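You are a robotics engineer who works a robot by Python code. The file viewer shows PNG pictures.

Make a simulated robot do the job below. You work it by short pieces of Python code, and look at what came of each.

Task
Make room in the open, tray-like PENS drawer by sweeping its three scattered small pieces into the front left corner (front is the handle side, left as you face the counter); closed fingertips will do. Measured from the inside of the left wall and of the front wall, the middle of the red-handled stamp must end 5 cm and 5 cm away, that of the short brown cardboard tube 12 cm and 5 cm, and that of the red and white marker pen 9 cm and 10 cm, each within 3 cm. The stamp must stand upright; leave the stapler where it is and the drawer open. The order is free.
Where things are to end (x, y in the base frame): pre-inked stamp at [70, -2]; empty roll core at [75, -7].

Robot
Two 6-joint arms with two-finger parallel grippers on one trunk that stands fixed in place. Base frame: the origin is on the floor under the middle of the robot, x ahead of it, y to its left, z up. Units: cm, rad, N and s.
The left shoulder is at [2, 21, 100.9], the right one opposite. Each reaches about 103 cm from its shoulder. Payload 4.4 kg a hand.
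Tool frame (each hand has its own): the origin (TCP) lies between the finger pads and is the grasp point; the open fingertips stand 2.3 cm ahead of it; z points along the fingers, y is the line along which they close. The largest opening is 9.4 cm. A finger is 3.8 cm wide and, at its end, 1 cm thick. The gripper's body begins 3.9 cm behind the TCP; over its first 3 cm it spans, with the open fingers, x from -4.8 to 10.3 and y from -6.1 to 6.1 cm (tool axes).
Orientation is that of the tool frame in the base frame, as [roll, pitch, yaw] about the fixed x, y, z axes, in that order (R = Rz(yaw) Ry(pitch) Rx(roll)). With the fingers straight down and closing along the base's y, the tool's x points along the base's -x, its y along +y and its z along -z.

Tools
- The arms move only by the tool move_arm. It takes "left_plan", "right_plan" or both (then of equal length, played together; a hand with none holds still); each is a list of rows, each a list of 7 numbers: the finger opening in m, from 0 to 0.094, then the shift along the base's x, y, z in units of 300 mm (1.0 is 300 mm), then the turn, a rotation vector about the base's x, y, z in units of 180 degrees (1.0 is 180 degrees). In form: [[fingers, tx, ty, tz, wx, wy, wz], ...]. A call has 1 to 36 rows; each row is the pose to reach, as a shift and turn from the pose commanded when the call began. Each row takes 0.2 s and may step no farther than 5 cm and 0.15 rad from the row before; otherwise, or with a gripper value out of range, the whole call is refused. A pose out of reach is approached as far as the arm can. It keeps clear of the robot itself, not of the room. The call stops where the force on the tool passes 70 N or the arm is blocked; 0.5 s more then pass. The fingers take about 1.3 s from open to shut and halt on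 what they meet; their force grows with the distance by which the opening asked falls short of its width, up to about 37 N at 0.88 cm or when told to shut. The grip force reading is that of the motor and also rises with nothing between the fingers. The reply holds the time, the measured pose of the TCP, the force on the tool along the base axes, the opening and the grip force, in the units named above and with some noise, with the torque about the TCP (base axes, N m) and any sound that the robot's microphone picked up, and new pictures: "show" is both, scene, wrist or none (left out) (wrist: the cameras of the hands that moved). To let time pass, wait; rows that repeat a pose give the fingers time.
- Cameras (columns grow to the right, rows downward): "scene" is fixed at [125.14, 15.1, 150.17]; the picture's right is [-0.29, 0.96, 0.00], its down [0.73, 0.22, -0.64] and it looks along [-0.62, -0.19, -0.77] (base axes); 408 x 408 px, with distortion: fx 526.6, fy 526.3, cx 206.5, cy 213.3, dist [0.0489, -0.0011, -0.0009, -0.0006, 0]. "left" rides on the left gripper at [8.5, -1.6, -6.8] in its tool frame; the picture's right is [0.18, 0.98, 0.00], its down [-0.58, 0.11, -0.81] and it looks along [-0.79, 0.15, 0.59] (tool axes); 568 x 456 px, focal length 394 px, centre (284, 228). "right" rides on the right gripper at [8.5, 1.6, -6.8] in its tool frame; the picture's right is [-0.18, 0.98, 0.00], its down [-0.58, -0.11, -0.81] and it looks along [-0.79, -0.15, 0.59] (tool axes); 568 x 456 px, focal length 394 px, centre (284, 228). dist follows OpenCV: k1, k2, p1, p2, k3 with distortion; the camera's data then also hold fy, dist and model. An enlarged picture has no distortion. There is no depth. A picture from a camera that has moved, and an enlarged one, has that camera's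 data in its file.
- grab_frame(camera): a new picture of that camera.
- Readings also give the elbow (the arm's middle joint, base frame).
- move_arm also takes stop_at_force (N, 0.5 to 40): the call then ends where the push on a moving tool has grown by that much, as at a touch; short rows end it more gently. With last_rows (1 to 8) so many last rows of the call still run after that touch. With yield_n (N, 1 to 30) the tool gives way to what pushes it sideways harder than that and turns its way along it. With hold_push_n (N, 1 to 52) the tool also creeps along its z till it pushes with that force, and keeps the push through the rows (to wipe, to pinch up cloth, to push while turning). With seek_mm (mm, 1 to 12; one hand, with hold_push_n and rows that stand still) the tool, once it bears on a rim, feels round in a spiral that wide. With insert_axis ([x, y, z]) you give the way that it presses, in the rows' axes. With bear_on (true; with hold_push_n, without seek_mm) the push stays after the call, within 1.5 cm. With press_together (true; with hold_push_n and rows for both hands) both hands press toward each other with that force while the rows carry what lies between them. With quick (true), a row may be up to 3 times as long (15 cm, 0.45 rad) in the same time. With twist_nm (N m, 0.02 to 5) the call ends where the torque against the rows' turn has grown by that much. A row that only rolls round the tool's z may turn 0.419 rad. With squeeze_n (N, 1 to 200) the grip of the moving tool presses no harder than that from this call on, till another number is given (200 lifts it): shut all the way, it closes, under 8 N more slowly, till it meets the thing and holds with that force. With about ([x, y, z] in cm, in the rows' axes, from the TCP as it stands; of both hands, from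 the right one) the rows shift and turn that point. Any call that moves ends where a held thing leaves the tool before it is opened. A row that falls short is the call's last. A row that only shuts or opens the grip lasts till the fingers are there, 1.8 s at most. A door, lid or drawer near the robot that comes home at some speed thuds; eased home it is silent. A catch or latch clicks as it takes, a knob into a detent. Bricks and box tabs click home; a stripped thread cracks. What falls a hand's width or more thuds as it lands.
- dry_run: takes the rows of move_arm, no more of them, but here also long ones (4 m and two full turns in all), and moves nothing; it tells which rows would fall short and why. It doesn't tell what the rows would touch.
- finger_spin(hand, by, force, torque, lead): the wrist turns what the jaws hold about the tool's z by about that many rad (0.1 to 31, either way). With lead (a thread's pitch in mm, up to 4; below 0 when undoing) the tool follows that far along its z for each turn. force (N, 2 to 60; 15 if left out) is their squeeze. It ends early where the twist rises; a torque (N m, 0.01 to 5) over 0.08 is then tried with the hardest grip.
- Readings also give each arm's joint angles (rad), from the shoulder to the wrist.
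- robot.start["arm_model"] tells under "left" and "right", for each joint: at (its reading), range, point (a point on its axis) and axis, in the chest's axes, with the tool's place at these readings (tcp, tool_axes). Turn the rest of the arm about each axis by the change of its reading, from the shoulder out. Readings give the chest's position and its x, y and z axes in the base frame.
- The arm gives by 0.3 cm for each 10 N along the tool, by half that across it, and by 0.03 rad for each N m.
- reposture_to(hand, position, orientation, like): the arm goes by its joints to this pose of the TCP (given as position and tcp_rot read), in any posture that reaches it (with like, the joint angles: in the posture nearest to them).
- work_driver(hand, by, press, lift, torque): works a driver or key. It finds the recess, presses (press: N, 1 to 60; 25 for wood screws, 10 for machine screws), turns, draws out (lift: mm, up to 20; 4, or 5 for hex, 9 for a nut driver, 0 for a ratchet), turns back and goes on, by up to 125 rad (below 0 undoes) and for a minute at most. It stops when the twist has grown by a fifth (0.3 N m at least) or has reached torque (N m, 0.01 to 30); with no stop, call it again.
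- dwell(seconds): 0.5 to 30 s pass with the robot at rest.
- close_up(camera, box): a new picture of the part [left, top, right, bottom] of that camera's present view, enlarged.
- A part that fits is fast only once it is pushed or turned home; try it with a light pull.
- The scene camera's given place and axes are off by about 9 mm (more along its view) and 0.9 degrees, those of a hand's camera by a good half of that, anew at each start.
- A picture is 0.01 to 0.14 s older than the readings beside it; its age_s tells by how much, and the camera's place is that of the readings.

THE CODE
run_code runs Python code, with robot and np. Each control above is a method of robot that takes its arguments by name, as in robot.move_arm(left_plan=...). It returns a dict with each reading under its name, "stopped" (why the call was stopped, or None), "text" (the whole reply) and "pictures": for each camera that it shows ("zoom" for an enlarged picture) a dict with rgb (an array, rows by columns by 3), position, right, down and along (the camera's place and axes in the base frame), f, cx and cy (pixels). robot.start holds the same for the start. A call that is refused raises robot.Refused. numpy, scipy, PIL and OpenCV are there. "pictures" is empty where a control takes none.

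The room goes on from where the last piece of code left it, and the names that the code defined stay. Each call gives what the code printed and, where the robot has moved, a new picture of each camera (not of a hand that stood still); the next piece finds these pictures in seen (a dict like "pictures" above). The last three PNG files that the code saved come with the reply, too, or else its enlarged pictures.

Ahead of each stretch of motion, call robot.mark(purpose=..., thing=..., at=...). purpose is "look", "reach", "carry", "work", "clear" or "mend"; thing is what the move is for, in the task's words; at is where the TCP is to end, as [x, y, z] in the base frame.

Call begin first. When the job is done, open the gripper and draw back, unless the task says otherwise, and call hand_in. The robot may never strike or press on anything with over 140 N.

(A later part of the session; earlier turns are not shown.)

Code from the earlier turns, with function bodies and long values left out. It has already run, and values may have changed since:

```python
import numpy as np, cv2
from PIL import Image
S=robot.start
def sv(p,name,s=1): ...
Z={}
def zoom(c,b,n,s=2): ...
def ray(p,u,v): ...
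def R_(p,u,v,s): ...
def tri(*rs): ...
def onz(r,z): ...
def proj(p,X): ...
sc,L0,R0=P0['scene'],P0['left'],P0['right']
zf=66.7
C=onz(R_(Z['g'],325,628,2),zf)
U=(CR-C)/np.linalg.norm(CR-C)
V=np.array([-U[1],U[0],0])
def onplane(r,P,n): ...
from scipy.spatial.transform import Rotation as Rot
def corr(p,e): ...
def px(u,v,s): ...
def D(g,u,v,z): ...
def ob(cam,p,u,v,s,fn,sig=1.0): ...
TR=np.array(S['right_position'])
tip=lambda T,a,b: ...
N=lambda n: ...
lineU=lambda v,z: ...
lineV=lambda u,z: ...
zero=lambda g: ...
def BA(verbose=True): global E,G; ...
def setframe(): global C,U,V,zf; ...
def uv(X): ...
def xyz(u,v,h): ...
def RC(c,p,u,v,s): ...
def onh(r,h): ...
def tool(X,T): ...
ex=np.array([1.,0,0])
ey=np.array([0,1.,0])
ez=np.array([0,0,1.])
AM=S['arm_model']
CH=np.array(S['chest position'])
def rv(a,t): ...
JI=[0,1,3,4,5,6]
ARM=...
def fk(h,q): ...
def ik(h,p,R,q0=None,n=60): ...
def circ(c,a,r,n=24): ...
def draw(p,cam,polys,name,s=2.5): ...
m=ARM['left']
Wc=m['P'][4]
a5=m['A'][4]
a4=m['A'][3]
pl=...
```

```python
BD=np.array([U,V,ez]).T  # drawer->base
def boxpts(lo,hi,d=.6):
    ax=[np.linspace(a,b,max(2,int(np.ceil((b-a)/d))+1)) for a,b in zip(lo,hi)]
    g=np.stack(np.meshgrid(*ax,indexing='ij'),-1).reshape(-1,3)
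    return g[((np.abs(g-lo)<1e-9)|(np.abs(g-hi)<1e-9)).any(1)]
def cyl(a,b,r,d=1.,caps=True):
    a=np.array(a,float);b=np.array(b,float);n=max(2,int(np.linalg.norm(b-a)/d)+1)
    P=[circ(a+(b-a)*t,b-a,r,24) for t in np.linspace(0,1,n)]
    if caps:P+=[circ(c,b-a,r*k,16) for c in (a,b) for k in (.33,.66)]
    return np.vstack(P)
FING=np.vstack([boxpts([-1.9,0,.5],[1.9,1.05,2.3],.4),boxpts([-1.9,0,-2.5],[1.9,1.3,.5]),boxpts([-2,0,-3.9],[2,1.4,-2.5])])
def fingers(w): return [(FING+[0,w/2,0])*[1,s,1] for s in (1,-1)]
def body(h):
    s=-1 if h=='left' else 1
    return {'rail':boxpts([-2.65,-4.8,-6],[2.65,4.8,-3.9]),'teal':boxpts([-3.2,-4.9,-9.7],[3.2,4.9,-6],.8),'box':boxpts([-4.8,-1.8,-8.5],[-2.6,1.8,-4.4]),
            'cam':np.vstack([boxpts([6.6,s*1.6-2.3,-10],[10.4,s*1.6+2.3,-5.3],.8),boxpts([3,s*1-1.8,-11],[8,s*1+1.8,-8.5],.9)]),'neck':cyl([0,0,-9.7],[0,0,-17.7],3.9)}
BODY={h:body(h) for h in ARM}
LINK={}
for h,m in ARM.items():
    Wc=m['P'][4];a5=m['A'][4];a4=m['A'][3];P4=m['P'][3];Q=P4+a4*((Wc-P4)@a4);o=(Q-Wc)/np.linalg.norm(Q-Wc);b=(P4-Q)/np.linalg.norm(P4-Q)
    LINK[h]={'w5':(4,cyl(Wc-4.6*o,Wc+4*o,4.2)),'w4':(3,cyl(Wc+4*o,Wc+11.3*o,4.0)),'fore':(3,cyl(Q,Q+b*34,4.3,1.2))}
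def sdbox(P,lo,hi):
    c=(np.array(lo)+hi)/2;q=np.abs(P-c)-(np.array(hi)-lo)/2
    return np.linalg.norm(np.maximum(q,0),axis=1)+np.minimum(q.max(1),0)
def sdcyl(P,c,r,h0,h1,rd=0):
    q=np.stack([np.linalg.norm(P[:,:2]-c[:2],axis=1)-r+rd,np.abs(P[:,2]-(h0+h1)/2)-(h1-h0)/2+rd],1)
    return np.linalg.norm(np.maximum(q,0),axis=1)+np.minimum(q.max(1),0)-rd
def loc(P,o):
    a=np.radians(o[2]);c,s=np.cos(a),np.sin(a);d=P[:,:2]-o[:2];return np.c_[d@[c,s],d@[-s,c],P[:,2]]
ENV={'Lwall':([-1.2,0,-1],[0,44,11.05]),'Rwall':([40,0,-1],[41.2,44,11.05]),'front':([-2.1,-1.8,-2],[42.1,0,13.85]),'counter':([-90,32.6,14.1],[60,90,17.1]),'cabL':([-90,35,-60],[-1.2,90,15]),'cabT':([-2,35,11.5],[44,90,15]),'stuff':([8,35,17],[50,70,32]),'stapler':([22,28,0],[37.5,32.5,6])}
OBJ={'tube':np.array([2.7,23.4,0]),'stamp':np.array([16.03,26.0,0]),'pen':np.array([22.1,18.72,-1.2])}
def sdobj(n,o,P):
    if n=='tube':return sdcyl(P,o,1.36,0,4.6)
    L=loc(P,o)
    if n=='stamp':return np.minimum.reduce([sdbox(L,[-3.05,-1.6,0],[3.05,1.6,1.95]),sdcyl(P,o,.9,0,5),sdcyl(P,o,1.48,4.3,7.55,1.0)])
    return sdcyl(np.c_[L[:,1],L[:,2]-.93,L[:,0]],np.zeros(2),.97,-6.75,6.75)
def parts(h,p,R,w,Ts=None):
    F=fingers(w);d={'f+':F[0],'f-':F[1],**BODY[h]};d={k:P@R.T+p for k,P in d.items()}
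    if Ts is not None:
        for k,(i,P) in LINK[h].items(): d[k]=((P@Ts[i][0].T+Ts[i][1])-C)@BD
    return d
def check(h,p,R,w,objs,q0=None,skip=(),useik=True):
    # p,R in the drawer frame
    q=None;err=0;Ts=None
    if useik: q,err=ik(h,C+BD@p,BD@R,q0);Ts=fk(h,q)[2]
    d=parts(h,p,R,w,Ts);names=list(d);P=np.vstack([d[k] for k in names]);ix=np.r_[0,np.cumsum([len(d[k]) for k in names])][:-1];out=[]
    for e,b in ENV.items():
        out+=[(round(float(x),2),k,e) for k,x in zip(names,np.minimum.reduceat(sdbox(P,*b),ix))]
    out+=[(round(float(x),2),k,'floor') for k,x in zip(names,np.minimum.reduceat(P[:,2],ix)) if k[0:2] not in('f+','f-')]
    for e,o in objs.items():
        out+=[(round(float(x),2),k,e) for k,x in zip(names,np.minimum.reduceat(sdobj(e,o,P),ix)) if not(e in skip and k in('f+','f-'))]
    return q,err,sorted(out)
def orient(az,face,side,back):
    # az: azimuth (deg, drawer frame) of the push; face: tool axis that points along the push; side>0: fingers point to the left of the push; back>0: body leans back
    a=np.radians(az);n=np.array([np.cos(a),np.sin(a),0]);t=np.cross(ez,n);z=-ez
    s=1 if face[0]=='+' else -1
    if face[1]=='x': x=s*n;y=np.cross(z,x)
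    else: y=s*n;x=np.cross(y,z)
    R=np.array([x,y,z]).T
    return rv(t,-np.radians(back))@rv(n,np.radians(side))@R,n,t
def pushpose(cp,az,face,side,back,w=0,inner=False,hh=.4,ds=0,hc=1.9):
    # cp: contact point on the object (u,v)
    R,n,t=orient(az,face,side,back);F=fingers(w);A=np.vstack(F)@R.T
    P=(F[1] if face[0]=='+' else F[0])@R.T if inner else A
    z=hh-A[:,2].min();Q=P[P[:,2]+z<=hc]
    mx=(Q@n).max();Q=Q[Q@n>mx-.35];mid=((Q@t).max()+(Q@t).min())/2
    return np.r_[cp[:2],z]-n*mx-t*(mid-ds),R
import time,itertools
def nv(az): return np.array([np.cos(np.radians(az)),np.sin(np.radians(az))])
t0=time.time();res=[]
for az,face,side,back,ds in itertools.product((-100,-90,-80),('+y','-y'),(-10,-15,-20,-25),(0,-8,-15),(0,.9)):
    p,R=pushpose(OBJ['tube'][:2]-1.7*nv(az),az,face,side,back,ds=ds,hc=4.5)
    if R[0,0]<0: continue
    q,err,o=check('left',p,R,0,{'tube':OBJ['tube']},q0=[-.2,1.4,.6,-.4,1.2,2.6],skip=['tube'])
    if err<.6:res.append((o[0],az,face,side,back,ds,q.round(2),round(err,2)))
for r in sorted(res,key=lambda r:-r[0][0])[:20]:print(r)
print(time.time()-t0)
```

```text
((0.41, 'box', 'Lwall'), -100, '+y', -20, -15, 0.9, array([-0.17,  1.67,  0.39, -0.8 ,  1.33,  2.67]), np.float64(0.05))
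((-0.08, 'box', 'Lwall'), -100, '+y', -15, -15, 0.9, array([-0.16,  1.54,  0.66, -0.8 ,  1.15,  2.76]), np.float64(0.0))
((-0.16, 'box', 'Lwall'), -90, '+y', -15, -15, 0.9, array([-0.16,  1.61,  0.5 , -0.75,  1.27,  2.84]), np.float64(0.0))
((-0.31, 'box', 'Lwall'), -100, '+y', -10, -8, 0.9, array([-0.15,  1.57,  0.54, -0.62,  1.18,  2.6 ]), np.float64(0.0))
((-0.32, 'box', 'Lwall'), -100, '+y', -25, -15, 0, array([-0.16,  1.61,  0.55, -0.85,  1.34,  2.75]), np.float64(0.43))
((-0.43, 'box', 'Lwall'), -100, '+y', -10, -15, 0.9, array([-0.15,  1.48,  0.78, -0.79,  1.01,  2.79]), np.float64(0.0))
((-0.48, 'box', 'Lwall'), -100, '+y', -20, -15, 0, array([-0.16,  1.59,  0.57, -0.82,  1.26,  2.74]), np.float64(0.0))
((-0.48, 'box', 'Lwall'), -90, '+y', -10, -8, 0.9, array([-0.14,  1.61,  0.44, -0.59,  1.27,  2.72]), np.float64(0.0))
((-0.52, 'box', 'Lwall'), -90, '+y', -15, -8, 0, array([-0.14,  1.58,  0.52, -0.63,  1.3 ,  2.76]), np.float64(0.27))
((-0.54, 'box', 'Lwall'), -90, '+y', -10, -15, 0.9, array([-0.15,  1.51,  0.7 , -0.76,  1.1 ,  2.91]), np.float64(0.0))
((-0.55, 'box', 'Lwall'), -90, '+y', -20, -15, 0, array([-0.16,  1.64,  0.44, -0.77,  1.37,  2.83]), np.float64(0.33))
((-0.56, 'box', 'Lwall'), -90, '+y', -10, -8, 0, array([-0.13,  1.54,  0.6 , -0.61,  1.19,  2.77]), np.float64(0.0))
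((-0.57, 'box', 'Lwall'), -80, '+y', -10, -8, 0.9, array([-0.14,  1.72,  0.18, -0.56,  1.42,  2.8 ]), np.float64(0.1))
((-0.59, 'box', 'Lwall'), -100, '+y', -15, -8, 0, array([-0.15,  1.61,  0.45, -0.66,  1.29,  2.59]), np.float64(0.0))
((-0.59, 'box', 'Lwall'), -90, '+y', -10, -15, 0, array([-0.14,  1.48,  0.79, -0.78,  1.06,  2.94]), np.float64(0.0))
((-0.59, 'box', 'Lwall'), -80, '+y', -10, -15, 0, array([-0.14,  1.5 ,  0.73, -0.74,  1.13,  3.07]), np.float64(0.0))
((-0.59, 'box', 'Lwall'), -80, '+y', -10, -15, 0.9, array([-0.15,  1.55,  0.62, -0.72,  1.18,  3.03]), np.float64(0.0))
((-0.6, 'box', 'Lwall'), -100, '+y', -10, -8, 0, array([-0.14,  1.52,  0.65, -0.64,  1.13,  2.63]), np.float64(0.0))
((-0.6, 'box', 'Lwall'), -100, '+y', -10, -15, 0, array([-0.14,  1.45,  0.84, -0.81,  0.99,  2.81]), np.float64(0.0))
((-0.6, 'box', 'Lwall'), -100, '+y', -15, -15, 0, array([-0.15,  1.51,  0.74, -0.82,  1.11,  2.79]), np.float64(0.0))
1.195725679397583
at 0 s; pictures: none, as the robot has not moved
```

```python
res=[]
for az,side,back,ds,w in itertools.product((-90,-80,-70,-60,-50),(0,-6,-12,-18,-24),(0,-4),(0,.6),(5,7,9.4)):
    p,R=pushpose(OBJ['tube'][:2]-2.1*nv(az),az,'+y',side,back,ds=ds,hc=4.5,w=w,inner=True)
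    q,err,o=check('left',p,R,w,OBJ,q0=[-.2,1.4,.6,-.4,1.2,2.6],skip=['tube'])
    if err<.05 and q[2]>.42:res.append((o[0],o[1],az,side,back,ds,w,q.round(2)))
for r in sorted(res,key=lambda r:-r[0][0])[:25]:print(r)
print('stamp')
for face,inner,w in [('+y',False,0),('+x',False,0),('+y',True,6),('+y',True,9.4)]:
  res=[]
  for az,side,back,ds in itertools.product((-110,-100,-90,-80,-70),(35,40,45,50,55),(0,),(0,)):
    ob_=dict(OBJ);ob_['stamp']=np.r_[OBJ['stamp'][:2],az+90]
    p,R=pushpose(OBJ['stamp'][:2]-1.6*nv(az),az,face,side,back,ds=ds,w=w,inner=inner)
    q,err,o=check('left',p,R,w,ob_,q0=[-.2,1.4,.6,.2,.7,2.0 if face=='+y' else .6],skip=['stamp'])
    if err<.05 and q[2]>.42:res.append((o[0],o[1],o[2],az,side,back,ds,w,q.round(2)))
  print(face,inner,w)
  for r in res:print(r)
```

```text
))
((-0.07, 'box', 'Lwall'), (0.07, 'cam', 'stamp'), -80, -12, -4, 0.6, 9.4, array([-0.19,  1.52,  0.67, -0.52,  1.25,  2.96]))
((-0.09, 'cam', 'stamp'), (0.09, 'f-', 'Lwall'), -70, -12, -4, 0.6, 9.4, array([-0.18,  1.58,  0.51, -0.47,  1.35,  3.08]))
((-0.11, 'f-', 'Lwall'), (-0.01, 'box', 'Lwall'), -80, -18, -4, 0, 9.4, array([-0.19,  1.61,  0.46, -0.53,  1.45,  2.92]))
((-0.15, 'f-', 'Lwall'), (-0.1, 'teal', 'Lwall'), -60, -6, 0, 0.6, 9.4, array([-0.16,  1.51,  0.63, -0.38,  1.19,  3.22]))
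((-0.19, 'box', 'Lwall'), (0.03, 'cam', 'stamp'), -80, -12, 0, 0.6, 9.4, array([-0.18,  1.55,  0.57, -0.44,  1.32,  2.89]))
((-0.22, 'box', 'Lwall'), (-0.04, 'cam', 'stamp'), -70, -12, -4, 0.6, 7, array([-0.17,  1.61,  0.44, -0.47,  1.38,  3.04]))
((-0.23, 'f-', 'Lwall'), (0.09, 'box', 'Lwall'), -60, -6, -4, 0.6, 9.4, array([-0.18,  1.5 ,  0.68, -0.46,  1.17,  3.28]))
((-0.26, 'box', 'Lwall'), (0.43, 'f+', 'Lwall'), -90, -18, -4, 0, 9.4, array([-0.2 ,  1.53,  0.67, -0.59,  1.32,  2.83]))
((-0.31, 'box', 'Lwall'), (0.48, 'cam', 'stamp'), -90, -12, -4, 0.6, 9.4, array([-0.19,  1.47,  0.79, -0.57,  1.17,  2.85]))
((-0.34, 'box', 'Lwall'), (0.19, 'f-', 'Lwall'), -70, -6, -4, 0.6, 9.4, array([-0.18,  1.47,  0.77, -0.49,  1.12,  3.14]))
((-0.35, 'box', 'Lwall'), (-0.21, 'cam', 'stamp'), -90, -18, -4, 0, 5, array([-0.17,  1.63,  0.42, -0.58,  1.43,  2.73]))
((-0.35, 'box', 'Lwall'), (-0.12, 'cam', 'stamp'), -90, -18, -4, 0, 7, array([-0.18,  1.57,  0.57, -0.58,  1.37,  2.79]))
((-0.35, 'box', 'Lwall'), (0.13, 'cam', 'stamp'), -80, -12, -4, 0.6, 7, array([-0.18,  1.54,  0.6 , -0.51,  1.29,  2.93]))
((-0.38, 'box', 'Lwall'), (-0.23, 'cam', 'stamp'), -90, -12, 0, 0.6, 5, array([-0.16,  1.59,  0.48, -0.48,  1.35,  2.69]))
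((-0.38, 'box', 'Lwall'), (-0.23, 'cam', 'stamp'), -90, -12, 0, 0.6, 7, array([-0.17,  1.54,  0.59, -0.48,  1.29,  2.73]))
((-0.38, 'box', 'Lwall'), (0.31, 'cam', 'stamp'), -90, -12, 0, 0.6, 9.4, array([-0.18,  1.51,  0.69, -0.49,  1.24,  2.77]))
((-0.38, 'box', 'Lwall'), (-0.13, 'cam', 'stamp'), -90, -12, -4, 0.6, 5, array([-0.17,  1.53,  0.63, -0.55,  1.24,  2.78]))
((-0.38, 'box', 'Lwall'), (-0.1, 'cam', 'stamp'), -90, -12, -4, 0.6, 7, array([-0.18,  1.5 ,  0.71, -0.56,  1.2 ,  2.81]))
((-0.4, 'box', 'Lwall'), (0.1, 'teal', 'Lwall'), -90, 0, 0, 0.6, 5, array([-0.14,  1.42,  0.83, -0.42,  0.98,  2.72]))
((-0.4, 'box', 'Lwall'), (0.1, 'teal', 'Lwall'), -90, 0, 0, 0.6, 7, array([-0.15,  1.4 ,  0.89, -0.43,  0.95,  2.75]))
((-0.4, 'box', 'Lwall'), (0.1, 'teal', 'Lwall'), -90, 0, 0, 0.6, 9.4, array([-0.16,  1.38,  0.95, -0.44,  0.92,  2.78]))
((-0.4, 'box', 'Lwall'), (0.1, 'teal', 'Lwall'), -90, 0, -4, 0.6, 5, array([-0.14,  1.4 ,  0.92, -0.52,  0.9 ,  2.81]))
((-0.4, 'box', 'Lwall'), (0.1, 'teal', 'Lwall'), -90, 0, -4, 0.6, 7, array([-0.15,  1.38,  0.97, -0.53,  0.88,  2.84]))
stamp
+y False 0
((-0.9, 'cam', 'counter'), (0.38, 'rail', 'stamp'), (1.16, 'cam', 'cabT'), -70, 40, 0, 0, 0, array([-0.12,  1.59,  0.49, -0.14,  0.46,  2.79]))
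((-0.73, 'cam', 'counter'), (-0.17, 'w5', 'Lwall'), (0.54, 'rail', 'stamp'), -70, 45, 0, 0, 0, array([-0.11,  1.55,  0.59, -0.05,  0.32,  2.71]))
((-0.53, 'cam', 'counter'), (-0.46, 'w5', 'Lwall'), (0.12, 'neck', 'Lwall'), -70, 50, 0, 0, 0, array([-0.1 ,  1.53,  0.63,  0.14,  0.22,  2.51]))
((-0.56, 'w5', 'Lwall'), (-0.53, 'neck', 'Lwall'), (-0.26, 'cam', 'counter'), -70, 55, 0, 0, 0, array([-0.08,  1.53,  0.59,  0.46,  0.19,  2.19]))
+x False 0
((0.47, 'rail', 'stamp'), (0.57, 'w5', 'Lwall'), (1.26, 'w5', 'counter'), -70, 40, 0, 0, 0, array([-0.11,  1.58,  0.51, -0.13,  0.44,  1.21]))
((-0.48, 'w5', 'Lwall'), (0.68, 'rail', 'stamp'), (0.73, 'neck', 'Lwall'), -70, 45, 0, 0, 0, array([-0.1 ,  1.54,  0.61, -0.03,  0.3 ,  1.11]))
((-0.56, 'w5', 'Lwall'), (-0.41, 'neck', 'Lwall'), (0.71, 'rail', 'stamp'), -70, 50, 0, 0, 0, array([-0.09,  1.54,  0.6 ,  0.17,  0.23,  0.91]))
((-0.59, 'neck', 'Lwall'), (-0.59, 'w5', 'Lwall'), (0.58, 'teal', 'tube'), -70, 55, 0, 0, 0, array([-0.07,  1.54,  0.59,  0.5 ,  0.2 ,  0.57]))
+y True 6
((0.12, 'w5', 'Lwall'), (0.55, 'rail', 'stamp'), (0.72, 'f+', 'pen'), -90, 45, 0, 0, 6, array([-0.1 ,  1.58,  0.43,  0.33,  0.61,  2.12]))
((-0.41, 'w5', 'Lwall'), (0.27, 'neck', 'Lwall'), (0.72, 'f+', 'pen'), -90, 50, 0, 0, 6, array([-0.08,  1.56,  0.48,  0.51,  0.55,  1.95]))
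((-0.6, 'w5', 'Lwall'), (-0.42, 'neck', 'Lwall'), (0.62, 'f+', 'pen'), -90, 55, 0, 0, 6, array([-0.06,  1.56,  0.48,  0.68,  0.54,  1.78]))
((0.39, 'rail', 'stamp'), (0.56, 'f+', 'pen'), (1.44, 'w5', 'Lwall'), -80, 40, 0, 0, 6, array([-0.14,  1.55,  0.55,  0.05,  0.48,  2.52]))
((0.05, 'w5', 'Lwall'), (0.53, 'f+', 'pen'), (0.55, 'rail', 'stamp'), -80, 45, 0, 0, 6, array([-0.13,  1.53,  0.6 ,  0.2 ,  0.39,  2.36]))
((-0.41, 'w5', 'Lwall'), (0.48, 'f+', 'pen'), (0.67, 'neck', 'Lwall'), -80, 50, 0, 0, 6, array([-0.11,  1.51,  0.63,  0.43,  0.33,  2.13]))
((-0.55, 'neck', 'Lwall'), (-0.53, 'w5', 'Lwall'), (0.5, 'f+', 'pen'), -80, 55, 0, 0, 6, array([-0.09,  1.52,  0.61,  0.69,  0.32,  1.87]))
((0.14, 'rail', 'stamp'), (0.65, 'f+', 'pen'), (2.24, 'teal', 'stamp'), -70, 35, 0, 0, 6, array([-0.17,  1.57,  0.58, -0.28,  0.49,  2.97]))
((0.39, 'rail', 'stamp'), (0.59, 'f+', 'pen'), (2.49, 'teal', 'stamp'), -70, 40, 0, 0, 6, array([-0.16,  1.52,  0.72, -0.29,  0.31,  2.98]))
((0.55, 'rail', 'stamp'), (0.58, 'f+', 'pen'), (0.97, 'w5', 'Lwall'), -70, 45, 0, 0, 6, array([-0.16,  1.5 ,  0.79, -0.27,  0.17,  2.96]))
((-0.55, 'w5', 'Lwall'), (0.53, 'f+', 'pen'), (0.84, 'rail', 'stamp'), -70, 50, 0, 0, 6, array([-0.15,  1.49,  0.81, -0.04,  0.08,  2.72]))
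((-0.59, 'w5', 'Lwall'), (0.17, 'neck', 'Lwall'), (0.6, 'f+', 'pen'), -70, 55, 0, 0, 6, array([-0.13,  1.5 ,  0.71,  0.52,  0.1 ,  2.16]))
+y True 9.4
((-0.51, 'w5', 'Lwall'), (-0.14, 'f+', 'pen'), (0.03, 'neck', 'Lwall'), -100, 50, 0, 0, 9.4, array([-0.07,  1.57,  0.43,  0.56,  0.71,  1.79]))
((-0.57, 'w5', 'Lwall'), (-0.53, 'neck', 'Lwall'), (-0.26, 'f+', 'pen'), -100, 55, 0, 0, 9.4, array([-0.05,  1.58,  0.43,  0.7 ,  0.71,  1.67]))
((-0.32, 'f+', 'pen'), (0.13, 'rail', 'stamp'), (2.24, 'teal', 'stamp'), -90, 35, 0, 0, 9.4, array([-0.15,  1.6 ,  0.43,  0.08,  0.7 ,  2.36]))
((-0.33, 'f+', 'pen'), (0.38, 'rail', 'stamp'), (1.09, 'w5', 'Lwall'), -90, 40, 0, 0, 9.4, array([-0.14,  1.55,  0.53,  0.21,  0.59,  2.24]))
((-0.33, 'f+', 'pen'), (0.14, 'w5', 'Lwall'), (0.54, 'rail', 'stamp'), -90, 45, 0, 0, 9.4, array([-0.12,  1.53,  0.57,  0.37,  0.53,  2.09]))
((-0.41, 'w5', 'Lwall'), (-0.33, 'f+', 'pen'), (0.27, 'neck', 'Lwall'), -90, 50, 0, 0, 9.4, array([-0.1 ,  1.52,  0.59,  0.56,  0.49,  1.9 ]))
((-0.58, 'w5', 'Lwall'), (-0.42, 'neck', 'Lwall'), (-0.34, 'f+', 'pen'), -90, 55, 0, 0, 9.4, array([-0.08,  1.52,  0.58,  0.75,  0.48,  1.71]))
((-0.55, 'f+', 'pen'), (0.13, 'rail', 'stamp'), (2.24, 'teal', 'stamp'), -80, 35, 0, 0, 9.4, array([-0.17,  1.56,  0.56, -0.08,  0.54,  2.65]))
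((-0.53, 'f+', 'pen'), (0.38, 'rail', 'stamp'), (1.69, 'w5', 'Lwall'), -80, 40, 0, 0, 9.4, array([-0.16,  1.52,  0.65,  0.03,  0.42,  2.54]))
((-0.57, 'f+', 'pen'), (0.05, 'w5', 'Lwall'), (0.54, 'rail', 'stamp'), -80, 45, 0, 0, 9.4, array([-0.15,  1.5 ,  0.69,  0.2 ,  0.33,  2.37]))
((-0.58, 'f+', 'pen'), (-0.45, 'w5', 'Lwall'), (0.74, 'neck', 'Lwall'), -80, 50, 0, 0, 9.4, array([-0.13,  1.49,  0.69,  0.46,  0.29,  2.11]))
((-0.65, 'f+', 'pen'), (-0.58, 'w5', 'Lwall'), (-0.26, 'neck', 'Lwall'), -80, 55, 0, 0, 9.4, array([-0.1 ,  1.5 ,  0.67,  0.76,  0.28,  1.81]))
((-0.86, 'f+', 'pen'), (0.13, 'rail', 'stamp'), (2.24, 'teal', 'stamp'), -70, 35, 0, 0, 9.4, array([-0.19,  1.54,  0.66, -0.33,  0.44,  3.04]))
((-0.93, 'f+', 'pen'), (0.38, 'rail', 'stamp'), (2.49, 'teal', 'stamp'), -70, 40, 0, 0, 9.4, array([-0.18,  1.5 ,  0.79, -0.38,  0.27,  3.09]))
((-0.91, 'f+', 'pen'), (0.54, 'rail', 'stamp'), (2.61, 'w5', 'Lwall'), -70, 45, 0, 0, 9.4, array([-0.16,  1.47,  0.92, -0.64,  0.08,  3.33]))
((-0.92, 'f+', 'pen'), (-0.54, 'w5', 'Lwall'), (0.75, 'neck', 'Lwall'), -70, 55, 0, 0, 9.4, array([-0.15,  1.49,  0.74,  0.54,  0.07,  2.15]))
at 0 s; pictures: none, as the robot has not moved
```

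```python
def wrap(q):
    q=q.copy();q[3:]=(q[3:]+np.pi)%(2*np.pi)-np.pi;return q
def seed(h,R): 
    return [-.2,1.4,.7,0,.7,0] if h=='left' else [-.5,1.4,.7,0,.7,0]
def chk(h,p,R,w,objs,skip=()):
    q0=np.array(seed(h,R));Q=fk(h,q0)[1];x=Q.T@(BD@R)[:,0];a=np.arctan2(x[1],x[0]);q0[5]=-a if h=='left' else a
    q,err,o=check(h,p,R,w,objs,q0=q0,skip=skip);return wrap(q),err,o
print('stamp right arm')
for face,inner,w in [('-y',False,0),('+x',False,0),('-y',True,9.4),('-y',True,8)]:
  for az,side,ds in itertools.product((160,170,180,190),(-40,-45,-50,-55),(0,)):
    ob_=dict(OBJ);ob_['stamp']=np.r_[OBJ['stamp'][:2],az-180]
    p,R=pushpose(OBJ['stamp'][:2]-3.6*nv(az),az,face,side,0,ds=ds,w=w,inner=inner)
    q,err,o=chk('right',p,R,w,ob_,skip=['stamp'])
    if err<.05 and q[2]>.36:print(face,inner,w,az,side,q.round(2),o[:3])
print('tube')
res=[]
for az,side,back,ds,w in itertools.product((-20,-30,-40,-50,-60),(0,-8,-16,-24),(0,4,8),(1.5,2.0),(6,8,9.4)):
    p,R=pushpose(OBJ['tube'][:2]-1.36*nv(az)+[0,.8],az,'-y',side,back,ds=ds,hc=1.9,w=w,inner=True)
    q,err,o=chk('left',p,R,w,OBJ,skip=['tube'])
    if err<.05 and q[2]>.4:res.append((o[0],o[1],o[2],az,side,back,ds,w,q.round(2)))
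for r in sorted(res,key=lambda r:-r[0][0])[:12]:print(r)
res=[]
for az,side,back,ds,w in itertools.product((-20,-30,-40,-50,-60),(8,16,24,32),(0,-4),(.5,1,1.5,2.0),(6,8,9.4)):
    p,R=pushpose(OBJ['tube'][:2]-1.36*nv(az)+[0,.8],az,'-y',side,back,ds=ds,hc=1.9,w=w,inner=True)
    q,err,o=chk('left',p,R,w,OBJ,skip=['tube'])
    if err<.05 and q[2]>.4:res.append((o[0],o[1],o[2],az,side,back,ds,w,q.round(2)))
for r in sorted(res,key=lambda r:-r[0][0])[:6]:print(r)
print('pen')
for h in ('left','right'):
  for face,az,side,back in itertools.product(('+y','-y','+x','-x'),(-90,-110),(0,15,30,40),(-15,-25,-35,-45)):
    p,R=pushpose(OBJ['pen'][:2]-1.7*nv(az),az,face,side,back,hc=1.4)
    q,err,o=chk(h,p,R,0,{'pen':np.r_[OBJ['pen'][:2],az+90]},skip=['pen'])
    if err<.05 and q[2]>.45 and o[0][0]>.8 and abs(q[5])<2.95:print(h,face,az,side,back,q.round(2),o[:2])
```

```text
stamp right arm
-y False 0 160 -45 [-0.19  1.67  0.41 -0.28  0.37  3.01] [(0.54, 'rail', 'stamp'), (1.21, 'box', 'pen'), (1.27, 'f+', 'stapler')]
-y False 0 160 -50 [-0.15  1.57  0.76 -0.97  0.05 -2.59] [(0.63, 'box', 'pen'), (0.83, 'rail', 'stamp'), (1.17, 'fore', 'front')]
+x False 0 160 -45 [-0.18  1.64  0.49 -0.3   0.32  1.46] [(0.31, 'rail', 'pen'), (1.88, 'f-', 'pen'), (1.97, 'rail', 'stamp')]
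+x False 0 160 -50 [-0.13  1.58  0.77 -1.08  0.03  2.21] [(-0.37, 'rail', 'pen'), (0.1, 'fore', 'front'), (1.44, 'teal', 'pen')]
-y True 9.4 160 -40 [-0.26  1.65  0.53 -0.46  0.4  -3.03] [(0.38, 'rail', 'stamp'), (1.17, 'w4', 'Lwall'), (1.33, 'f+', 'stapler')]
-y True 9.4 160 -45 [-0.23  1.58  0.78 -0.94  0.15 -2.56] [(0.25, 'w4', 'Lwall'), (0.41, 'fore', 'Lwall'), (0.54, 'rail', 'stamp')]
-y True 9.4 170 -45 [-0.24  1.64  0.48 -0.05  0.38  2.71] [(0.54, 'rail', 'stamp'), (0.95, 'f+', 'stapler'), (1.21, 'box', 'pen')]
-y True 9.4 170 -50 [-0.23  1.61  0.56  0.11  0.26  2.55] [(0.6, 'box', 'pen'), (0.83, 'rail', 'stamp'), (1.01, 'f+', 'stapler')]
-y True 9.4 170 -55 [-0.21  1.61  0.53  0.38  0.21  2.28] [(0.1, 'box', 'pen'), (0.84, 'rail', 'stamp'), (0.93, 'f+', 'stapler')]
-y True 9.4 180 -55 [-0.18  1.66  0.36  0.53  0.45  2.03] [(0.11, 'box', 'pen'), (0.84, 'rail', 'stamp'), (1.31, 'f+', 'stapler')]
-y True 8 160 -40 [-0.25  1.66  0.49 -0.43  0.42 -3.07] [(0.39, 'rail', 'stamp'), (1.33, 'f+', 'stapler'), (1.66, 'w4', 'Lwall')]
-y True 8 160 -45 [-0.23  1.59  0.73 -0.79  0.18 -2.72] [(0.55, 'rail', 'stamp'), (0.74, 'w4', 'Lwall'), (1.05, 'fore', 'Lwall')]
-y True 8 170 -45 [-0.23  1.66  0.43 -0.03  0.41  2.69] [(0.55, 'rail', 'stamp'), (0.95, 'f+', 'stapler'), (1.2, 'box', 'pen')]
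-y True 8 170 -50 [-0.22  1.62  0.52  0.12  0.28  2.54] [(0.59, 'box', 'pen'), (0.84, 'rail', 'stamp'), (1.01, 'f+', 'stapler')]
-y True 8 170 -55 [-0.21  1.62  0.51  0.38  0.23  2.28] [(0.05, 'box', 'pen'), (0.84, 'rail', 'stamp'), (0.93, 'f+', 'stapler')]
tube
((0.06, 'f+', 'Lwall'), (0.5, 'teal', 'Lwall'), (0.54, 'cam', 'Lwall'), -30, 0, 0, 1.5, 9.4, array([-0.15,  1.59,  0.45, -0.38,  1.18,  0.55]))
((-0.06, 'f+', 'Lwall'), (-0.01, 'teal', 'Lwall'), (0.28, 'rail', 'Lwall'), -20, 0, 0, 1.5, 8, array([-0.14,  1.59,  0.44, -0.37,  1.19,  0.71]))
((-0.06, 'f+', 'Lwall'), (0.11, 'teal', 'Lwall'), (0.18, 'cam', 'Lwall'), -30, 0, 4, 2.0, 9.4, array([-0.14,  1.58,  0.45, -0.31,  1.16,  0.5 ]))
((-0.11, 'teal', 'Lwall'), (-0.07, 'cam', 'Lwall'), (0.06, 'f+', 'Lwall'), -30, 0, 0, 1.5, 8, array([-0.14,  1.56,  0.51, -0.38,  1.15,  0.55]))
((-0.3, 'f+', 'Lwall'), (0.13, 'teal', 'Lwall'), (0.43, 'f-', 'stamp'), -20, 0, 4, 2.0, 9.4, array([-0.13,  1.59,  0.4 , -0.31,  1.17,  0.67]))
((-0.31, 'f+', 'Lwall'), (-0.1, 'teal', 'Lwall'), (-0.07, 'cam', 'Lwall'), -30, 0, 4, 1.5, 9.4, array([-0.14,  1.54,  0.54, -0.32,  1.11,  0.52]))
((-0.43, 'f+', 'Lwall'), (-0.43, 'teal', 'Lwall'), (-0.35, 'cam', 'Lwall'), -30, 0, 8, 2.0, 9.4, array([-0.13,  1.53,  0.53, -0.24,  1.09,  0.47]))
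((-0.45, 'teal', 'Lwall'), (-0.42, 'cam', 'Lwall'), (-0.06, 'f+', 'Lwall'), -30, 0, 4, 2.0, 8, array([-0.13,  1.55,  0.5 , -0.31,  1.13,  0.5 ]))
((-0.47, 'f+', 'Lwall'), (-0.04, 'teal', 'Lwall'), (0.39, 'rail', 'Lwall'), -20, 0, 4, 1.5, 9.4, array([-0.14,  1.55,  0.51, -0.32,  1.11,  0.69]))
((-0.47, 'teal', 'Lwall'), (-0.3, 'f+', 'Lwall'), (-0.09, 'rail', 'Lwall'), -20, 0, 4, 2.0, 8, array([-0.13,  1.55,  0.49, -0.32,  1.12,  0.68]))
((-0.5, 'teal', 'Lwall'), (-0.49, 'rail', 'Lwall'), (0.11, 'f+', 'Lwall'), -20, 0, 0, 2.0, 6, array([-0.13,  1.58,  0.46, -0.38,  1.18,  0.7 ]))
((-0.51, 'cam', 'Lwall'), (-0.48, 'teal', 'Lwall'), (-0.36, 'rail', 'Lwall'), -30, 0, 0, 2.0, 6, array([-0.13,  1.57,  0.49, -0.38,  1.16,  0.53]))
((0.24, 'f+', 'Lwall'), (0.62, 'cam', 'Lwall'), (0.64, 'teal', 'Lwall'), -30, 8, -4, 2.0, 9.4, array([-0.17,  1.47,  0.76, -0.58,  0.95,  0.74]))
((0.17, 'f+', 'Lwall'), (0.42, 'f-', 'stamp'), (0.93, 'teal', 'Lwall'), -20, 8, -4, 2.0, 9.4, array([-0.17,  1.51,  0.66, -0.57,  1.02,  0.88]))
((0.16, 'f+', 'Lwall'), (0.27, 'teal', 'Lwall'), (0.52, 'rail', 'Lwall'), -20, 8, -4, 2.0, 8, array([-0.16,  1.49,  0.71, -0.58,  0.99,  0.89]))
((0.13, 'cam', 'Lwall'), (0.13, 'f+', 'Lwall'), (0.23, 'teal', 'Lwall'), -30, 16, -4, 2.0, 9.4, array([-0.17,  1.4 ,  0.97, -0.8 ,  0.74,  0.95]))
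((0.11, 'f+', 'Lwall'), (0.21, 'f-', 'stamp'), (0.69, 'teal', 'Lwall'), -20, 16, -4, 2.0, 9.4, array([-0.17,  1.43,  0.9 , -0.79,  0.82,  1.09]))
((0.01, 'cam', 'Lwall'), (0.03, 'teal', 'Lwall'), (0.24, 'f+', 'Lwall'), -30, 8, -4, 2.0, 8, array([-0.16,  1.46,  0.79, -0.59,  0.93,  0.74]))
pen
left +y -90 30 -35 [-0.21  1.6   0.78 -1.57  0.38 -2.64] [(1.73, 'box', 'pen'), (1.73, 'w4', 'front')]
left +y -90 40 -25 [-0.18  1.57  0.82 -1.41  0.13 -2.72] [(1.15, 'box', 'pen'), (1.51, 'fore', 'Lwall')]
left +y -110 15 -45 [-0.22  1.63  0.74 -1.64  0.43 -2.89] [(0.85, 'fore', 'front'), (1.27, 'w4', 'front')]
left +y -110 30 -35 [-0.23  1.62  0.64 -0.71  0.24  2.55] [(1.73, 'box', 'pen'), (2.24, 'rail', 'pen')]
left -y -110 15 -45 [-0.22  1.63  0.74 -1.64  0.43  0.26] [(0.85, 'fore', 'front'), (1.26, 'w4', 'front')]
left +x -90 30 -25 [-0.24  1.67  0.51 -0.76  0.46  1.37] [(1.37, 'rail', 'pen'), (2.93, 'cam', 'floor')]
left +x -90 30 -35 [-0.2   1.59  0.8  -1.59  0.37  2.09] [(0.98, 'rail', 'pen'), (1.06, 'cam', 'floor')]
left +x -110 30 -35 [-0.23  1.65  0.54 -0.54  0.29  0.81] [(0.98, 'rail', 'pen'), (1.06, 'cam', 'floor')]
left -x -90 30 -25 [-0.24  1.67  0.51 -0.76  0.46 -1.77] [(1.37, 'rail', 'pen'), (3.07, 'box', 'pen')]
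left -x -90 30 -35 [-0.2   1.59  0.8  -1.59  0.37 -1.06] [(0.98, 'rail', 'pen'), (1.89, 'fore', 'Lwall')]
left -x -110 15 -45 [-0.23  1.66  0.66 -1.53  0.44 -1.43] [(0.87, 'fore', 'front'), (1.3, 'w4', 'front')]
left -x -110 30 -35 [-0.23  1.65  0.54 -0.54  0.29 -2.33] [(0.98, 'rail', 'pen'), (2.66, 'box', 'pen')]
right +y -90 15 -35 [-0.17  1.54  0.71 -0.58  0.34 -1.7 ] [(3.0, 'rail', 'floor'), (3.04, 'rail', 'pen')]
right +y -90 30 -25 [-0.18  1.58  0.73 -1.25  0.53 -1.12] [(2.15, 'box', 'pen'), (2.64, 'rail', 'pen')]
right +y -90 40 -25 [-0.17  1.59  0.79 -1.62  0.62 -0.78] [(0.96, 'fore', 'front'), (1.13, 'w4', 'Lwall')]
right +y -110 0 -45 [-0.14  1.54  0.72 -0.36  0.2  -1.64] [(2.13, 'rail', 'floor'), (2.91, 'w5', 'front')]
right +y -110 15 -35 [-0.17  1.55  0.77 -1.18  0.43 -0.84] [(2.59, 'fore', 'front'), (3.0, 'rail', 'floor')]
right +y -110 30 -35 [-0.18  1.6   0.74 -1.53  0.64 -0.51] [(1.16, 'w4', 'Lwall'), (1.31, 'fore', 'front')]
right -y -90 15 -35 [-0.17  1.54  0.71 -0.58  0.34  1.45] [(3.0, 'rail', 'floor'), (3.04, 'rail', 'pen')]
right -y -90 30 -25 [-0.18  1.58  0.73 -1.25  0.53  2.02] [(2.64, 'rail', 'pen'), (2.66, 'cam', 'floor')]
right -y -90 40 -25 [-0.17  1.59  0.79 -1.62  0.62  2.36] [(0.87, 'cam', 'floor'), (0.97, 'fore', 'front')]
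right -y -110 0 -45 [-0.14  1.54  0.72 -0.36  0.2   1.5 ] [(2.13, 'rail', 'floor'), (2.91, 'w5', 'front')]
right -y -110 15 -35 [-0.17  1.55  0.77 -1.18  0.43  2.3 ] [(2.6, 'fore', 'front'), (3.0, 'rail', 'floor')]
right -y -110 30 -35 [-0.18  1.6   0.74 -1.53  0.64  2.63] [(1.16, 'w4', 'Lwall'), (1.31, 'fore', 'front')]
right +x -90 15 -35 [-0.18  1.58  0.61 -0.51  0.4  -0.2 ] [(0.93, 'cam', 'floor'), (2.38, 'rail', 'pen')]
right +x -90 30 -25 [-0.2   1.61  0.67 -1.2   0.55  0.4 ] [(1.37, 'rail', 'pen'), (1.48, 'cam', 'floor')]
right +x -110 15 -35 [-0.18  1.6   0.65 -1.04  0.47  0.58] [(0.93, 'cam', 'floor'), (2.38, 'rail', 'pen')]
right -x -90 15 -35 [-0.18  1.58  0.61 -0.51  0.4   2.95] [(2.38, 'rail', 'pen'), (3.52, 'box', 'pen')]
right -x -90 30 -25 [-0.2   1.61  0.67 -1.2   0.55 -2.74] [(1.37, 'rail', 'pen'), (2.05, 'w4', 'Lwall')]
right -x -110 15 -35 [-0.18  1.6   0.65 -1.04  0.47 -2.56] [(2.38, 'rail', 'pen'), (3.41, 'fore', 'front')]
at 0 s; pictures: none, as the robot has not moved
```

```python
dC=np.array([0,0,100.88])-CH
for h in ARM:
    ARM[h]['P']=ARM[h]['P']+dC;ARM[h]['tcp']=ARM[h]['tcp']+dC
    LINK[h]={k:(i,P+dC) for k,(i,P) in LINK[h].items()}
CH=CH+dC
from scipy.interpolate import PchipInterpolator,CubicSpline
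RD=np.diag([-1.,1,-1])
CMD={h:[(np.array(S[h+'_position'])+ARM[h]['tcp'])/2,RD.copy(),9.4] for h in ARM}
QN={h:ARM[h]['at'].copy() for h in ARM}
def cur(h): p,R,w=CMD[h];return (BD.T@(p-C),BD.T@R,w)
def path(keys,vmax=3.0,wmax=.11,ease=True,nmin=2):
    # keys: (p,R,w) in the drawer frame; smooth curve, rows at most vmax cm and wmax rad apart
    R0_=keys[len(keys)//2][1];X=np.array([np.r_[p,Rot.from_matrix(R@R0_.T).as_rotvec(),w] for p,R,w in keys])
    cost=lambda d:np.maximum.reduce([np.linalg.norm(d[:,:3],axis=1)/vmax,np.linalg.norm(d[:,3:6],axis=1)/wmax,np.abs(d[:,6])/1.3])+1e-6
    s=np.r_[0,np.cumsum(cost(np.diff(X,axis=0)))];f=PchipInterpolator(s,X)
    ss=np.linspace(0,s[-1],400);L=np.r_[0,np.cumsum(cost(np.diff(f(ss),axis=0)))]
    n=max(nmin,int(np.ceil(L[-1]))+(2 if ease else 0));v=np.ones(n)
    if ease and n>=4:v[0]=v[-1]=.3;v[1]=v[-2]=.7
    Y=f(np.interp(np.cumsum(v)/v.sum()*L[-1],L,ss))
    return [(y[:3],Rot.from_rotvec(y[3:6]).as_matrix()@R0_,float(np.clip(y[6],0,9.4))) for y in Y]
def rows(h,ps):
    p0,R0_,_=CMD[h]
    return [[min(.094,w/100),*map(float,(C+BD@p-p0)/30),*map(float,Rot.from_matrix(BD@R@R0_.T).as_rotvec()/np.pi)] for p,R,w in ps]
def verify(h,ps,objs,skip=(),every=1,k=3,dry=True):
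    q=QN[h]
    for i,(p,R,w) in enumerate(ps):
        q,err,o=check(h,p,R,w,objs[i] if isinstance(objs,list) else objs,q0=q,skip=skip)
        if i%every==0 or i==len(ps)-1:print(i,p.round(1),round(w,1),q.round(2),'' if err<.05 else 'ERR %.2f'%err,' '.join('%s/%s %.1f'%(a,b,c) for c,a,b in o[:k]))
    if dry and len(ps)<=36:print(robot.dry_run(**{h+'_plan':rows(h,ps)})['text'])
LOG=[]
def go(plans,**kw):
    r=robot.move_arm(**{h+'_plan':rows(h,ps) for h,ps in plans.items()},**kw)
    for h,ps in plans.items():
        P=np.array(r[h+'_position']);Rm=Rot.from_euler('xyz',r[h+'_tcp_rot']).as_matrix();p,R,w=ps[-1]
        CMD[h]=[P,Rm,w] if r['stopped'] else [C+BD@p,BD@R,w]
        QN[h]=np.array(r[h+'_joint angles'])[JI]
        print(h,'at',uv(P),'err',(BD.T@(P-C)-p).round(2),np.degrees(Rot.from_matrix(BD.T@Rm@R.T).as_rotvec()).round(1),'fk',(BD.T@(fk(h,QN[h])[0]-P)).round(2),'F',r[h+'_wrist_force'],'w',r[h+'_gripper_width'],'q',QN[h])
    print('stopped',r['stopped'],'clock',r['clock'],[l for l in r['text'].split('\n') if 'sound' in l.lower() or 'hear' in l.lower()]);LOG.append(r);return r
def padpose(c,az,side,back,w,hh=.45,xc=1.9):
    # c: place (u,v) of the rear finger's pad at tool x=xc, at its tip
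    R,n,t=orient(az,'-y',side,back);A=np.vstack(fingers(w))@R.T;a=R@np.array([xc,w/2,2.3])
    return (np.r_[np.array(c)-a[:2],hh-A[:,2].min()],R,w)
T0=padpose([2.0,25.2],-30,4,0,9.4)
up=lambda k,d:(k[0]+d,k[1],k[2])
k0=cur('left')
ps=path([k0,(np.array([1.,23.8,25.]),orient(-35,'-y',2,0)[0],9.4),up(T0,[.6,0,13])],vmax=3.5)
verify('left',ps+path([ps[-1],T0],vmax=2.5),OBJ)
```

```text
0 [-10.7  23.5  30.1] 9.4 [-0.15  0.8   1.39 -0.4   1.04  0.38]  f+/counter 11.3 f+/cabL 14.2 f-/counter 15.3
1 [-8.6 23.5 29.6] 9.4 [-0.17  0.84  1.33 -0.4   1.06  0.41]  f+/counter 10.9 f+/cabL 13.8 f-/counter 14.8
2 [-5.6 23.6 28.6] 9.4 [-0.18  0.9   1.24 -0.4   1.08  0.45]  f+/counter 10.0 box/stuff 12.8 f+/cabL 13.0
3 [-2.7 23.7 27.3] 9.4 [-0.2   0.97  1.15 -0.39  1.1   0.49]  f+/counter 8.9 box/stuff 10.8 f+/cabL 11.9
4 [-0.  23.8 25.7] 9.4 [-0.21  1.05  1.05 -0.39  1.12  0.53]  f+/counter 7.5 box/stuff 9.1 f+/cabL 10.6
5 [ 2.5 23.9 23.8] 9.4 [-0.22  1.12  0.94 -0.39  1.14  0.56]  f+/counter 5.9 box/stuff 7.7 f+/cabL 9.1
6 [ 4.5 24.  21.4] 9.4 [-0.22  1.2   0.84 -0.4   1.16  0.58]  f+/counter 4.3 box/stuff 6.7 f+/cabT 7.5
7 [ 6.2 24.2 18.7] 9.4 [-0.22  1.28  0.74 -0.4   1.17  0.59]  f+/counter 3.7 f+/Lwall 5.2 box/stuff 6.1
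8 [ 7.2 24.3 16.7] 9.4 [-0.22  1.34  0.67 -0.4   1.18  0.6 ]  f+/Lwall 3.5 f+/counter 3.6 rail/counter 5.3
9 [ 7.5 24.4 15.9] 9.4 [-0.21  1.37  0.63 -0.4   1.18  0.6 ]  f+/Lwall 2.9 f+/counter 3.6 rail/counter 4.8
10 [ 7.5 24.4 15.2] 9.4 [-0.21  1.38  0.63 -0.41  1.17  0.6 ]  f+/Lwall 2.4 f+/counter 3.6 rail/counter 4.4
11 [ 7.4 24.4 13.7] 9.4 [-0.2   1.39  0.64 -0.41  1.15  0.61]  f+/Lwall 1.6 f+/counter 3.6 box/counter 3.7
12 [ 7.3 24.4 11.5] 9.4 [-0.2   1.41  0.64 -0.41  1.12  0.61]  f+/Lwall 1.2 f-/stamp 3.4 teal/counter 3.5
13 [ 7.2 24.4  9.4] 9.4 [-0.19  1.44  0.64 -0.42  1.1   0.61]  f+/Lwall 1.0 f+/tube 2.4 f-/stamp 2.5
14 [ 7.1 24.4  7.2] 9.4 [-0.18  1.47  0.62 -0.42  1.08  0.61]  f+/tube 0.5 f+/Lwall 0.7 cam/Lwall 1.4
15 [ 7.  24.4  5. ] 9.4 [-0.17  1.51  0.6  -0.43  1.07  0.61]  f+/tube 0.5 f+/Lwall 0.6 teal/Lwall 1.0
16 [ 7.  24.4  3.5] 9.4 [-0.16  1.53  0.58 -0.43  1.06  0.6 ]  f+/tube 0.4 f+/Lwall 0.6 teal/Lwall 0.9
17 [ 6.9 24.4  2.9] 9.4 [-0.16  1.54  0.57 -0.43  1.06  0.6 ]  f+/tube 0.4 f+/Lwall 0.5 teal/Lwall 0.8
every row is in reach
at 0 s; pictures: scene
```

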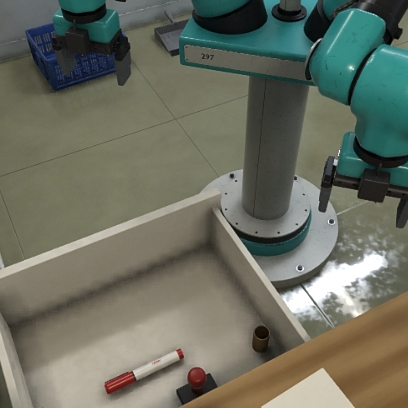

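```python
def tubepose(c,az,side,back,w,xc=0,hh=.45): return padpose(np.array(c)-1.36*nv(az),az,side,back,w,hh,xc)
TK=[((4.2,21.8),-30,3,0,9.4,.5),((7.5,19.3),-42,0,0,8.5,0),((10.2,15.8),-60,-4,3,7.5,0),((11.6,11.8),-78,-5,7,6.5,0),((12,8.5),-88,-5,11,5.3,0),((12,5.6),-90,-5,14,4.6,0)]
q=[-.16,1.54,.57,-.43,1.06,.6]
for k in TK:
    p,R,w=tubepose(*k);o_=dict(OBJ);o_['tube']=np.r_[k[0],0]
    q,err,o=check('left',p,R,w,o_,q0=q);print(k,q.round(2),round(err,2),o[:5])
print()
from scipy.optimize import minimize
def stamppose(c,az,side,back,hh,ds): 
    p,R=pushpose(np.array(c)-1.6*nv(az),az,'+x',side,back,hh=hh,ds=ds);return p,R,0
def edgepose(cp,az,side,back,hh,ds=0,hc=1.8,w=0):
    # '+x' face; cp lies on the face at height hc (or on its lower edge when leaning back), ds to the left of the low corner/middle
    R,n,t=orient(az,'+x',side,back);A=np.vstack(fingers(w))@R.T;z=hh-A[:,2].min()
    a=R@np.array([1.9,(1.05+w/2)*np.clip(side/25,-1,1),2.3])
    if back<0:a=a+n*(hc-(a[2]+z))*np.tan(np.radians(-back))
    return (np.r_[np.array(cp)-a[:2]-t[:2]*ds,z],R,w)
OB2={'tube':np.array([12,5.6,0]),'pen':np.array([22.1,10.6,0])}
SK=[((16.03,26),-90),((16.03,26),-83),((16,23),-95),((15.2,19.8),-108),((14,17),-117),((12.4,14.2),-122),((10.8,11.8),-125),((9.2,9.6),-128),((7.5,7.6),-132),((5.6,5.6),-138)]
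q=np.array([-.15,1.58,.5,-.2,.5,1.2]);x=np.array([40,-15,.6,.5])
for c,az in SK:
    o_=dict(OB2);o_['stamp']=np.r_[c,az+90];best=None
    for side,back in itertools.product(range(-10,50,5),range(-20,20,5)):
        hh=.7 if abs(side)>20 else (1.1 if back<=0 else max(.35,1.1-3.8*np.sin(np.radians(back))*.75))
        p,R,w=edgepose(np.array(c)-1.6*nv(az),az,side,back,hh,.4 if side>20 else 0)
        qq,err=ik('left',C+BD@p,BD@R,q,n=15)
        if err>.05 or qq[2]<.45: continue
        qq,err,o=check('left',p,R,w,o_,q0=qq,skip=['stamp'])
        F=np.vstack(fingers(0))@R.T+p;kn=sdcyl(F,o_['stamp'],1.48,4.3,7.55,1.).min()
        sc_=min(o[0][0],kn+.4)
        if best is None or sc_>best[0]:best=(sc_,side,back,round(hh,2),qq.round(2),round(kn,2),o[:3])
    print(c,az,best)
```

```text
((4.2, 21.8), -30, 3, 0, 9.4, 0.5) [-0.19  1.46  0.79 -0.45  0.96  0.7 ] 0.0 [(0.0, 'f+', 'tube'), (0.9, 'f+', 'Lwall'), (1.23, 'teal', 'Lwall'), (1.26, 'cam', 'Lwall'), (1.64, 'rail', 'Lwall')]
((7.5, 19.3), -42, 0, 0, 8.5, 0) [-0.24  1.53  0.66 -0.39  1.07  0.47] 0.0 [(0.0, 'f+', 'tube'), (2.05, 'rail', 'tube'), (2.17, 'cam', 'Lwall'), (2.33, 'f-', 'pen'), (2.94, 'box', 'tube')]
((10.2, 15.8), -60, -4, 3, 7.5, 0) [-0.27  1.6   0.5  -0.3   1.23  0.13] 0.0 [(-0.0, 'f+', 'tube'), (2.21, 'rail', 'tube'), (2.3, 'cam', 'Lwall'), (3.14, 'box', 'tube'), (4.13, 'f+', 'pen')]
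((11.6, 11.8), -78, -5, 7, 6.5, 0) [-0.31  1.58  0.55 -0.25  1.24 -0.16] 0.0 [(-0.0, 'f+', 'tube'), (2.14, 'cam', 'Lwall'), (2.36, 'rail', 'tube'), (3.31, 'box', 'tube'), (3.33, 'f-', 'tube')]
((12, 8.5), -88, -5, 11, 5.3, 0) [-0.33  1.57  0.59 -0.2   1.26 -0.33] 0.0 [(0.0, 'f+', 'tube'), (1.92, 'f-', 'tube'), (2.27, 'cam', 'Lwall'), (2.47, 'rail', 'tube'), (3.47, 'box', 'tube')]
((12, 5.6), -90, -5, 14, 4.6, 0) [-0.35  1.55  0.65 -0.15  1.25 -0.36] 0.0 [(0.0, 'f+', 'tube'), (1.06, 'f-', 'tube'), (1.44, 'f-', 'front'), (1.51, 'rail', 'front'), (1.91, 'teal', 'front')]

(16.03, 26) -90 (np.float64(0.2279105107960948), 40, -20, 0.7, array([-0.12,  1.55,  0.59, -0.17,  0.32,  0.77]), np.float64(-0.17), [(0.39, 'rail', 'stamp'), (0.67, 'w5', 'Lwall'), (2.1, 'w5', 'counter')])
(16.03, 26) -83 (np.float64(0.3963724035757823), 40, -10, 0.7, array([-0.11,  1.59,  0.47, -0.08,  0.46,  0.88]), np.float64(-0.0), [(0.5, 'rail', 'stamp'), (0.93, 'w5', 'Lwall'), (1.01, 'w5', 'counter')])
(16, 23) -95 (np.float64(0.27040899990596634), 40, -15, 0.7, array([-0.12,  1.54,  0.58,  0.08,  0.43,  0.53]), np.float64(-0.13), [(0.45, 'rail', 'stamp'), (0.46, 'w5', 'Lwall'), (2.49, 'neck', 'Lwall')])
(15.2, 19.8) -108 (np.float64(0.27040899990596534), 40, -15, 0.7, array([-0.12,  1.52,  0.58,  0.3 ,  0.55,  0.17]), np.float64(-0.13), [(0.38, 'w5', 'Lwall'), (0.45, 'rail', 'stamp'), (2.28, 'neck', 'Lwall')])
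(14, 17) -117 (np.float64(0.3963724035757801), 40, -10, 0.7, array([-0.12,  1.53,  0.55,  0.37,  0.74,  0.05]), np.float64(-0.0), [(0.5, 'rail', 'stamp'), (0.6, 'w5', 'Lwall'), (2.35, 'neck', 'Lwall')])
(12.4, 14.2) -122 (0.66, 40, 0, 0.7, array([-0.12,  1.56,  0.48,  0.39,  0.97,  0.1 ]), np.float64(0.4), [(0.66, 'w5', 'Lwall'), (0.84, 'rail', 'stamp'), (1.93, 'cam', 'Lwall')])
(10.8, 11.8) -125 (np.float64(0.9377065896797646), 35, 5, 0.7, array([-0.15,  1.52,  0.56,  0.31,  1.03,  0.17]), np.float64(0.54), [(1.09, 'rail', 'stamp'), (1.78, 'cam', 'Lwall'), (2.08, 'w5', 'Lwall')])
(9.2, 9.6) -128 (np.float64(1.199585076297046), 35, 10, 0.7, array([-0.15,  1.5 ,  0.62,  0.32,  1.09,  0.16]), np.float64(0.8), [(1.23, 'cam', 'Lwall'), (1.62, 'rail', 'stamp'), (1.89, 'w5', 'Lwall')])
(7.5, 7.6) -132 (np.float64(1.4436199753349523), 25, 15, 0.7, array([-0.2 ,  1.51,  0.61,  0.16,  1.22,  0.26]), np.float64(1.04), [(1.75, 'cam', 'Lwall'), (1.83, 'f-', 'tube'), (1.83, 'rail', 'stamp')])
(5.6, 5.6) -138 (0.73, 15, 15, np.float64(0.36), array([-0.26,  1.47,  0.77, -0.02,  1.19,  0.28]), np.float64(1.1), [(0.73, 'cam', 'Lwall'), (0.86, 'cam', 'front'), (1.3, 'f-', 'tube')])
at 0 s; pictures: none, as the robot has not moved
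```

```python
def B(p): return [round(float(x),1) for x in C+BD@p]
robot.mark(purpose='reach',thing='short brown cardboard tube',at=B(T0[0]))
r1=go({'left':ps},show='both');P1=r1['pictures']
sv(P1['left'],'l1.png',2.5);sv(P1['scene'],'s1.png',2.5)
```

```text
left at [ 7.47 24.2  15.71] err [-0.07 -0.15 -0.17] [-0.  -0.1 -0.1] fk [ 0.17 -0.04 -0.  ] F [-0.8, -0.1, 0.4] w 9.37 q [-0.216  1.37   0.635 -0.403  1.178  0.602]
stopped None clock 2.5 []
at 2 s; pictures: scene, left, l1.png, s1.png
```

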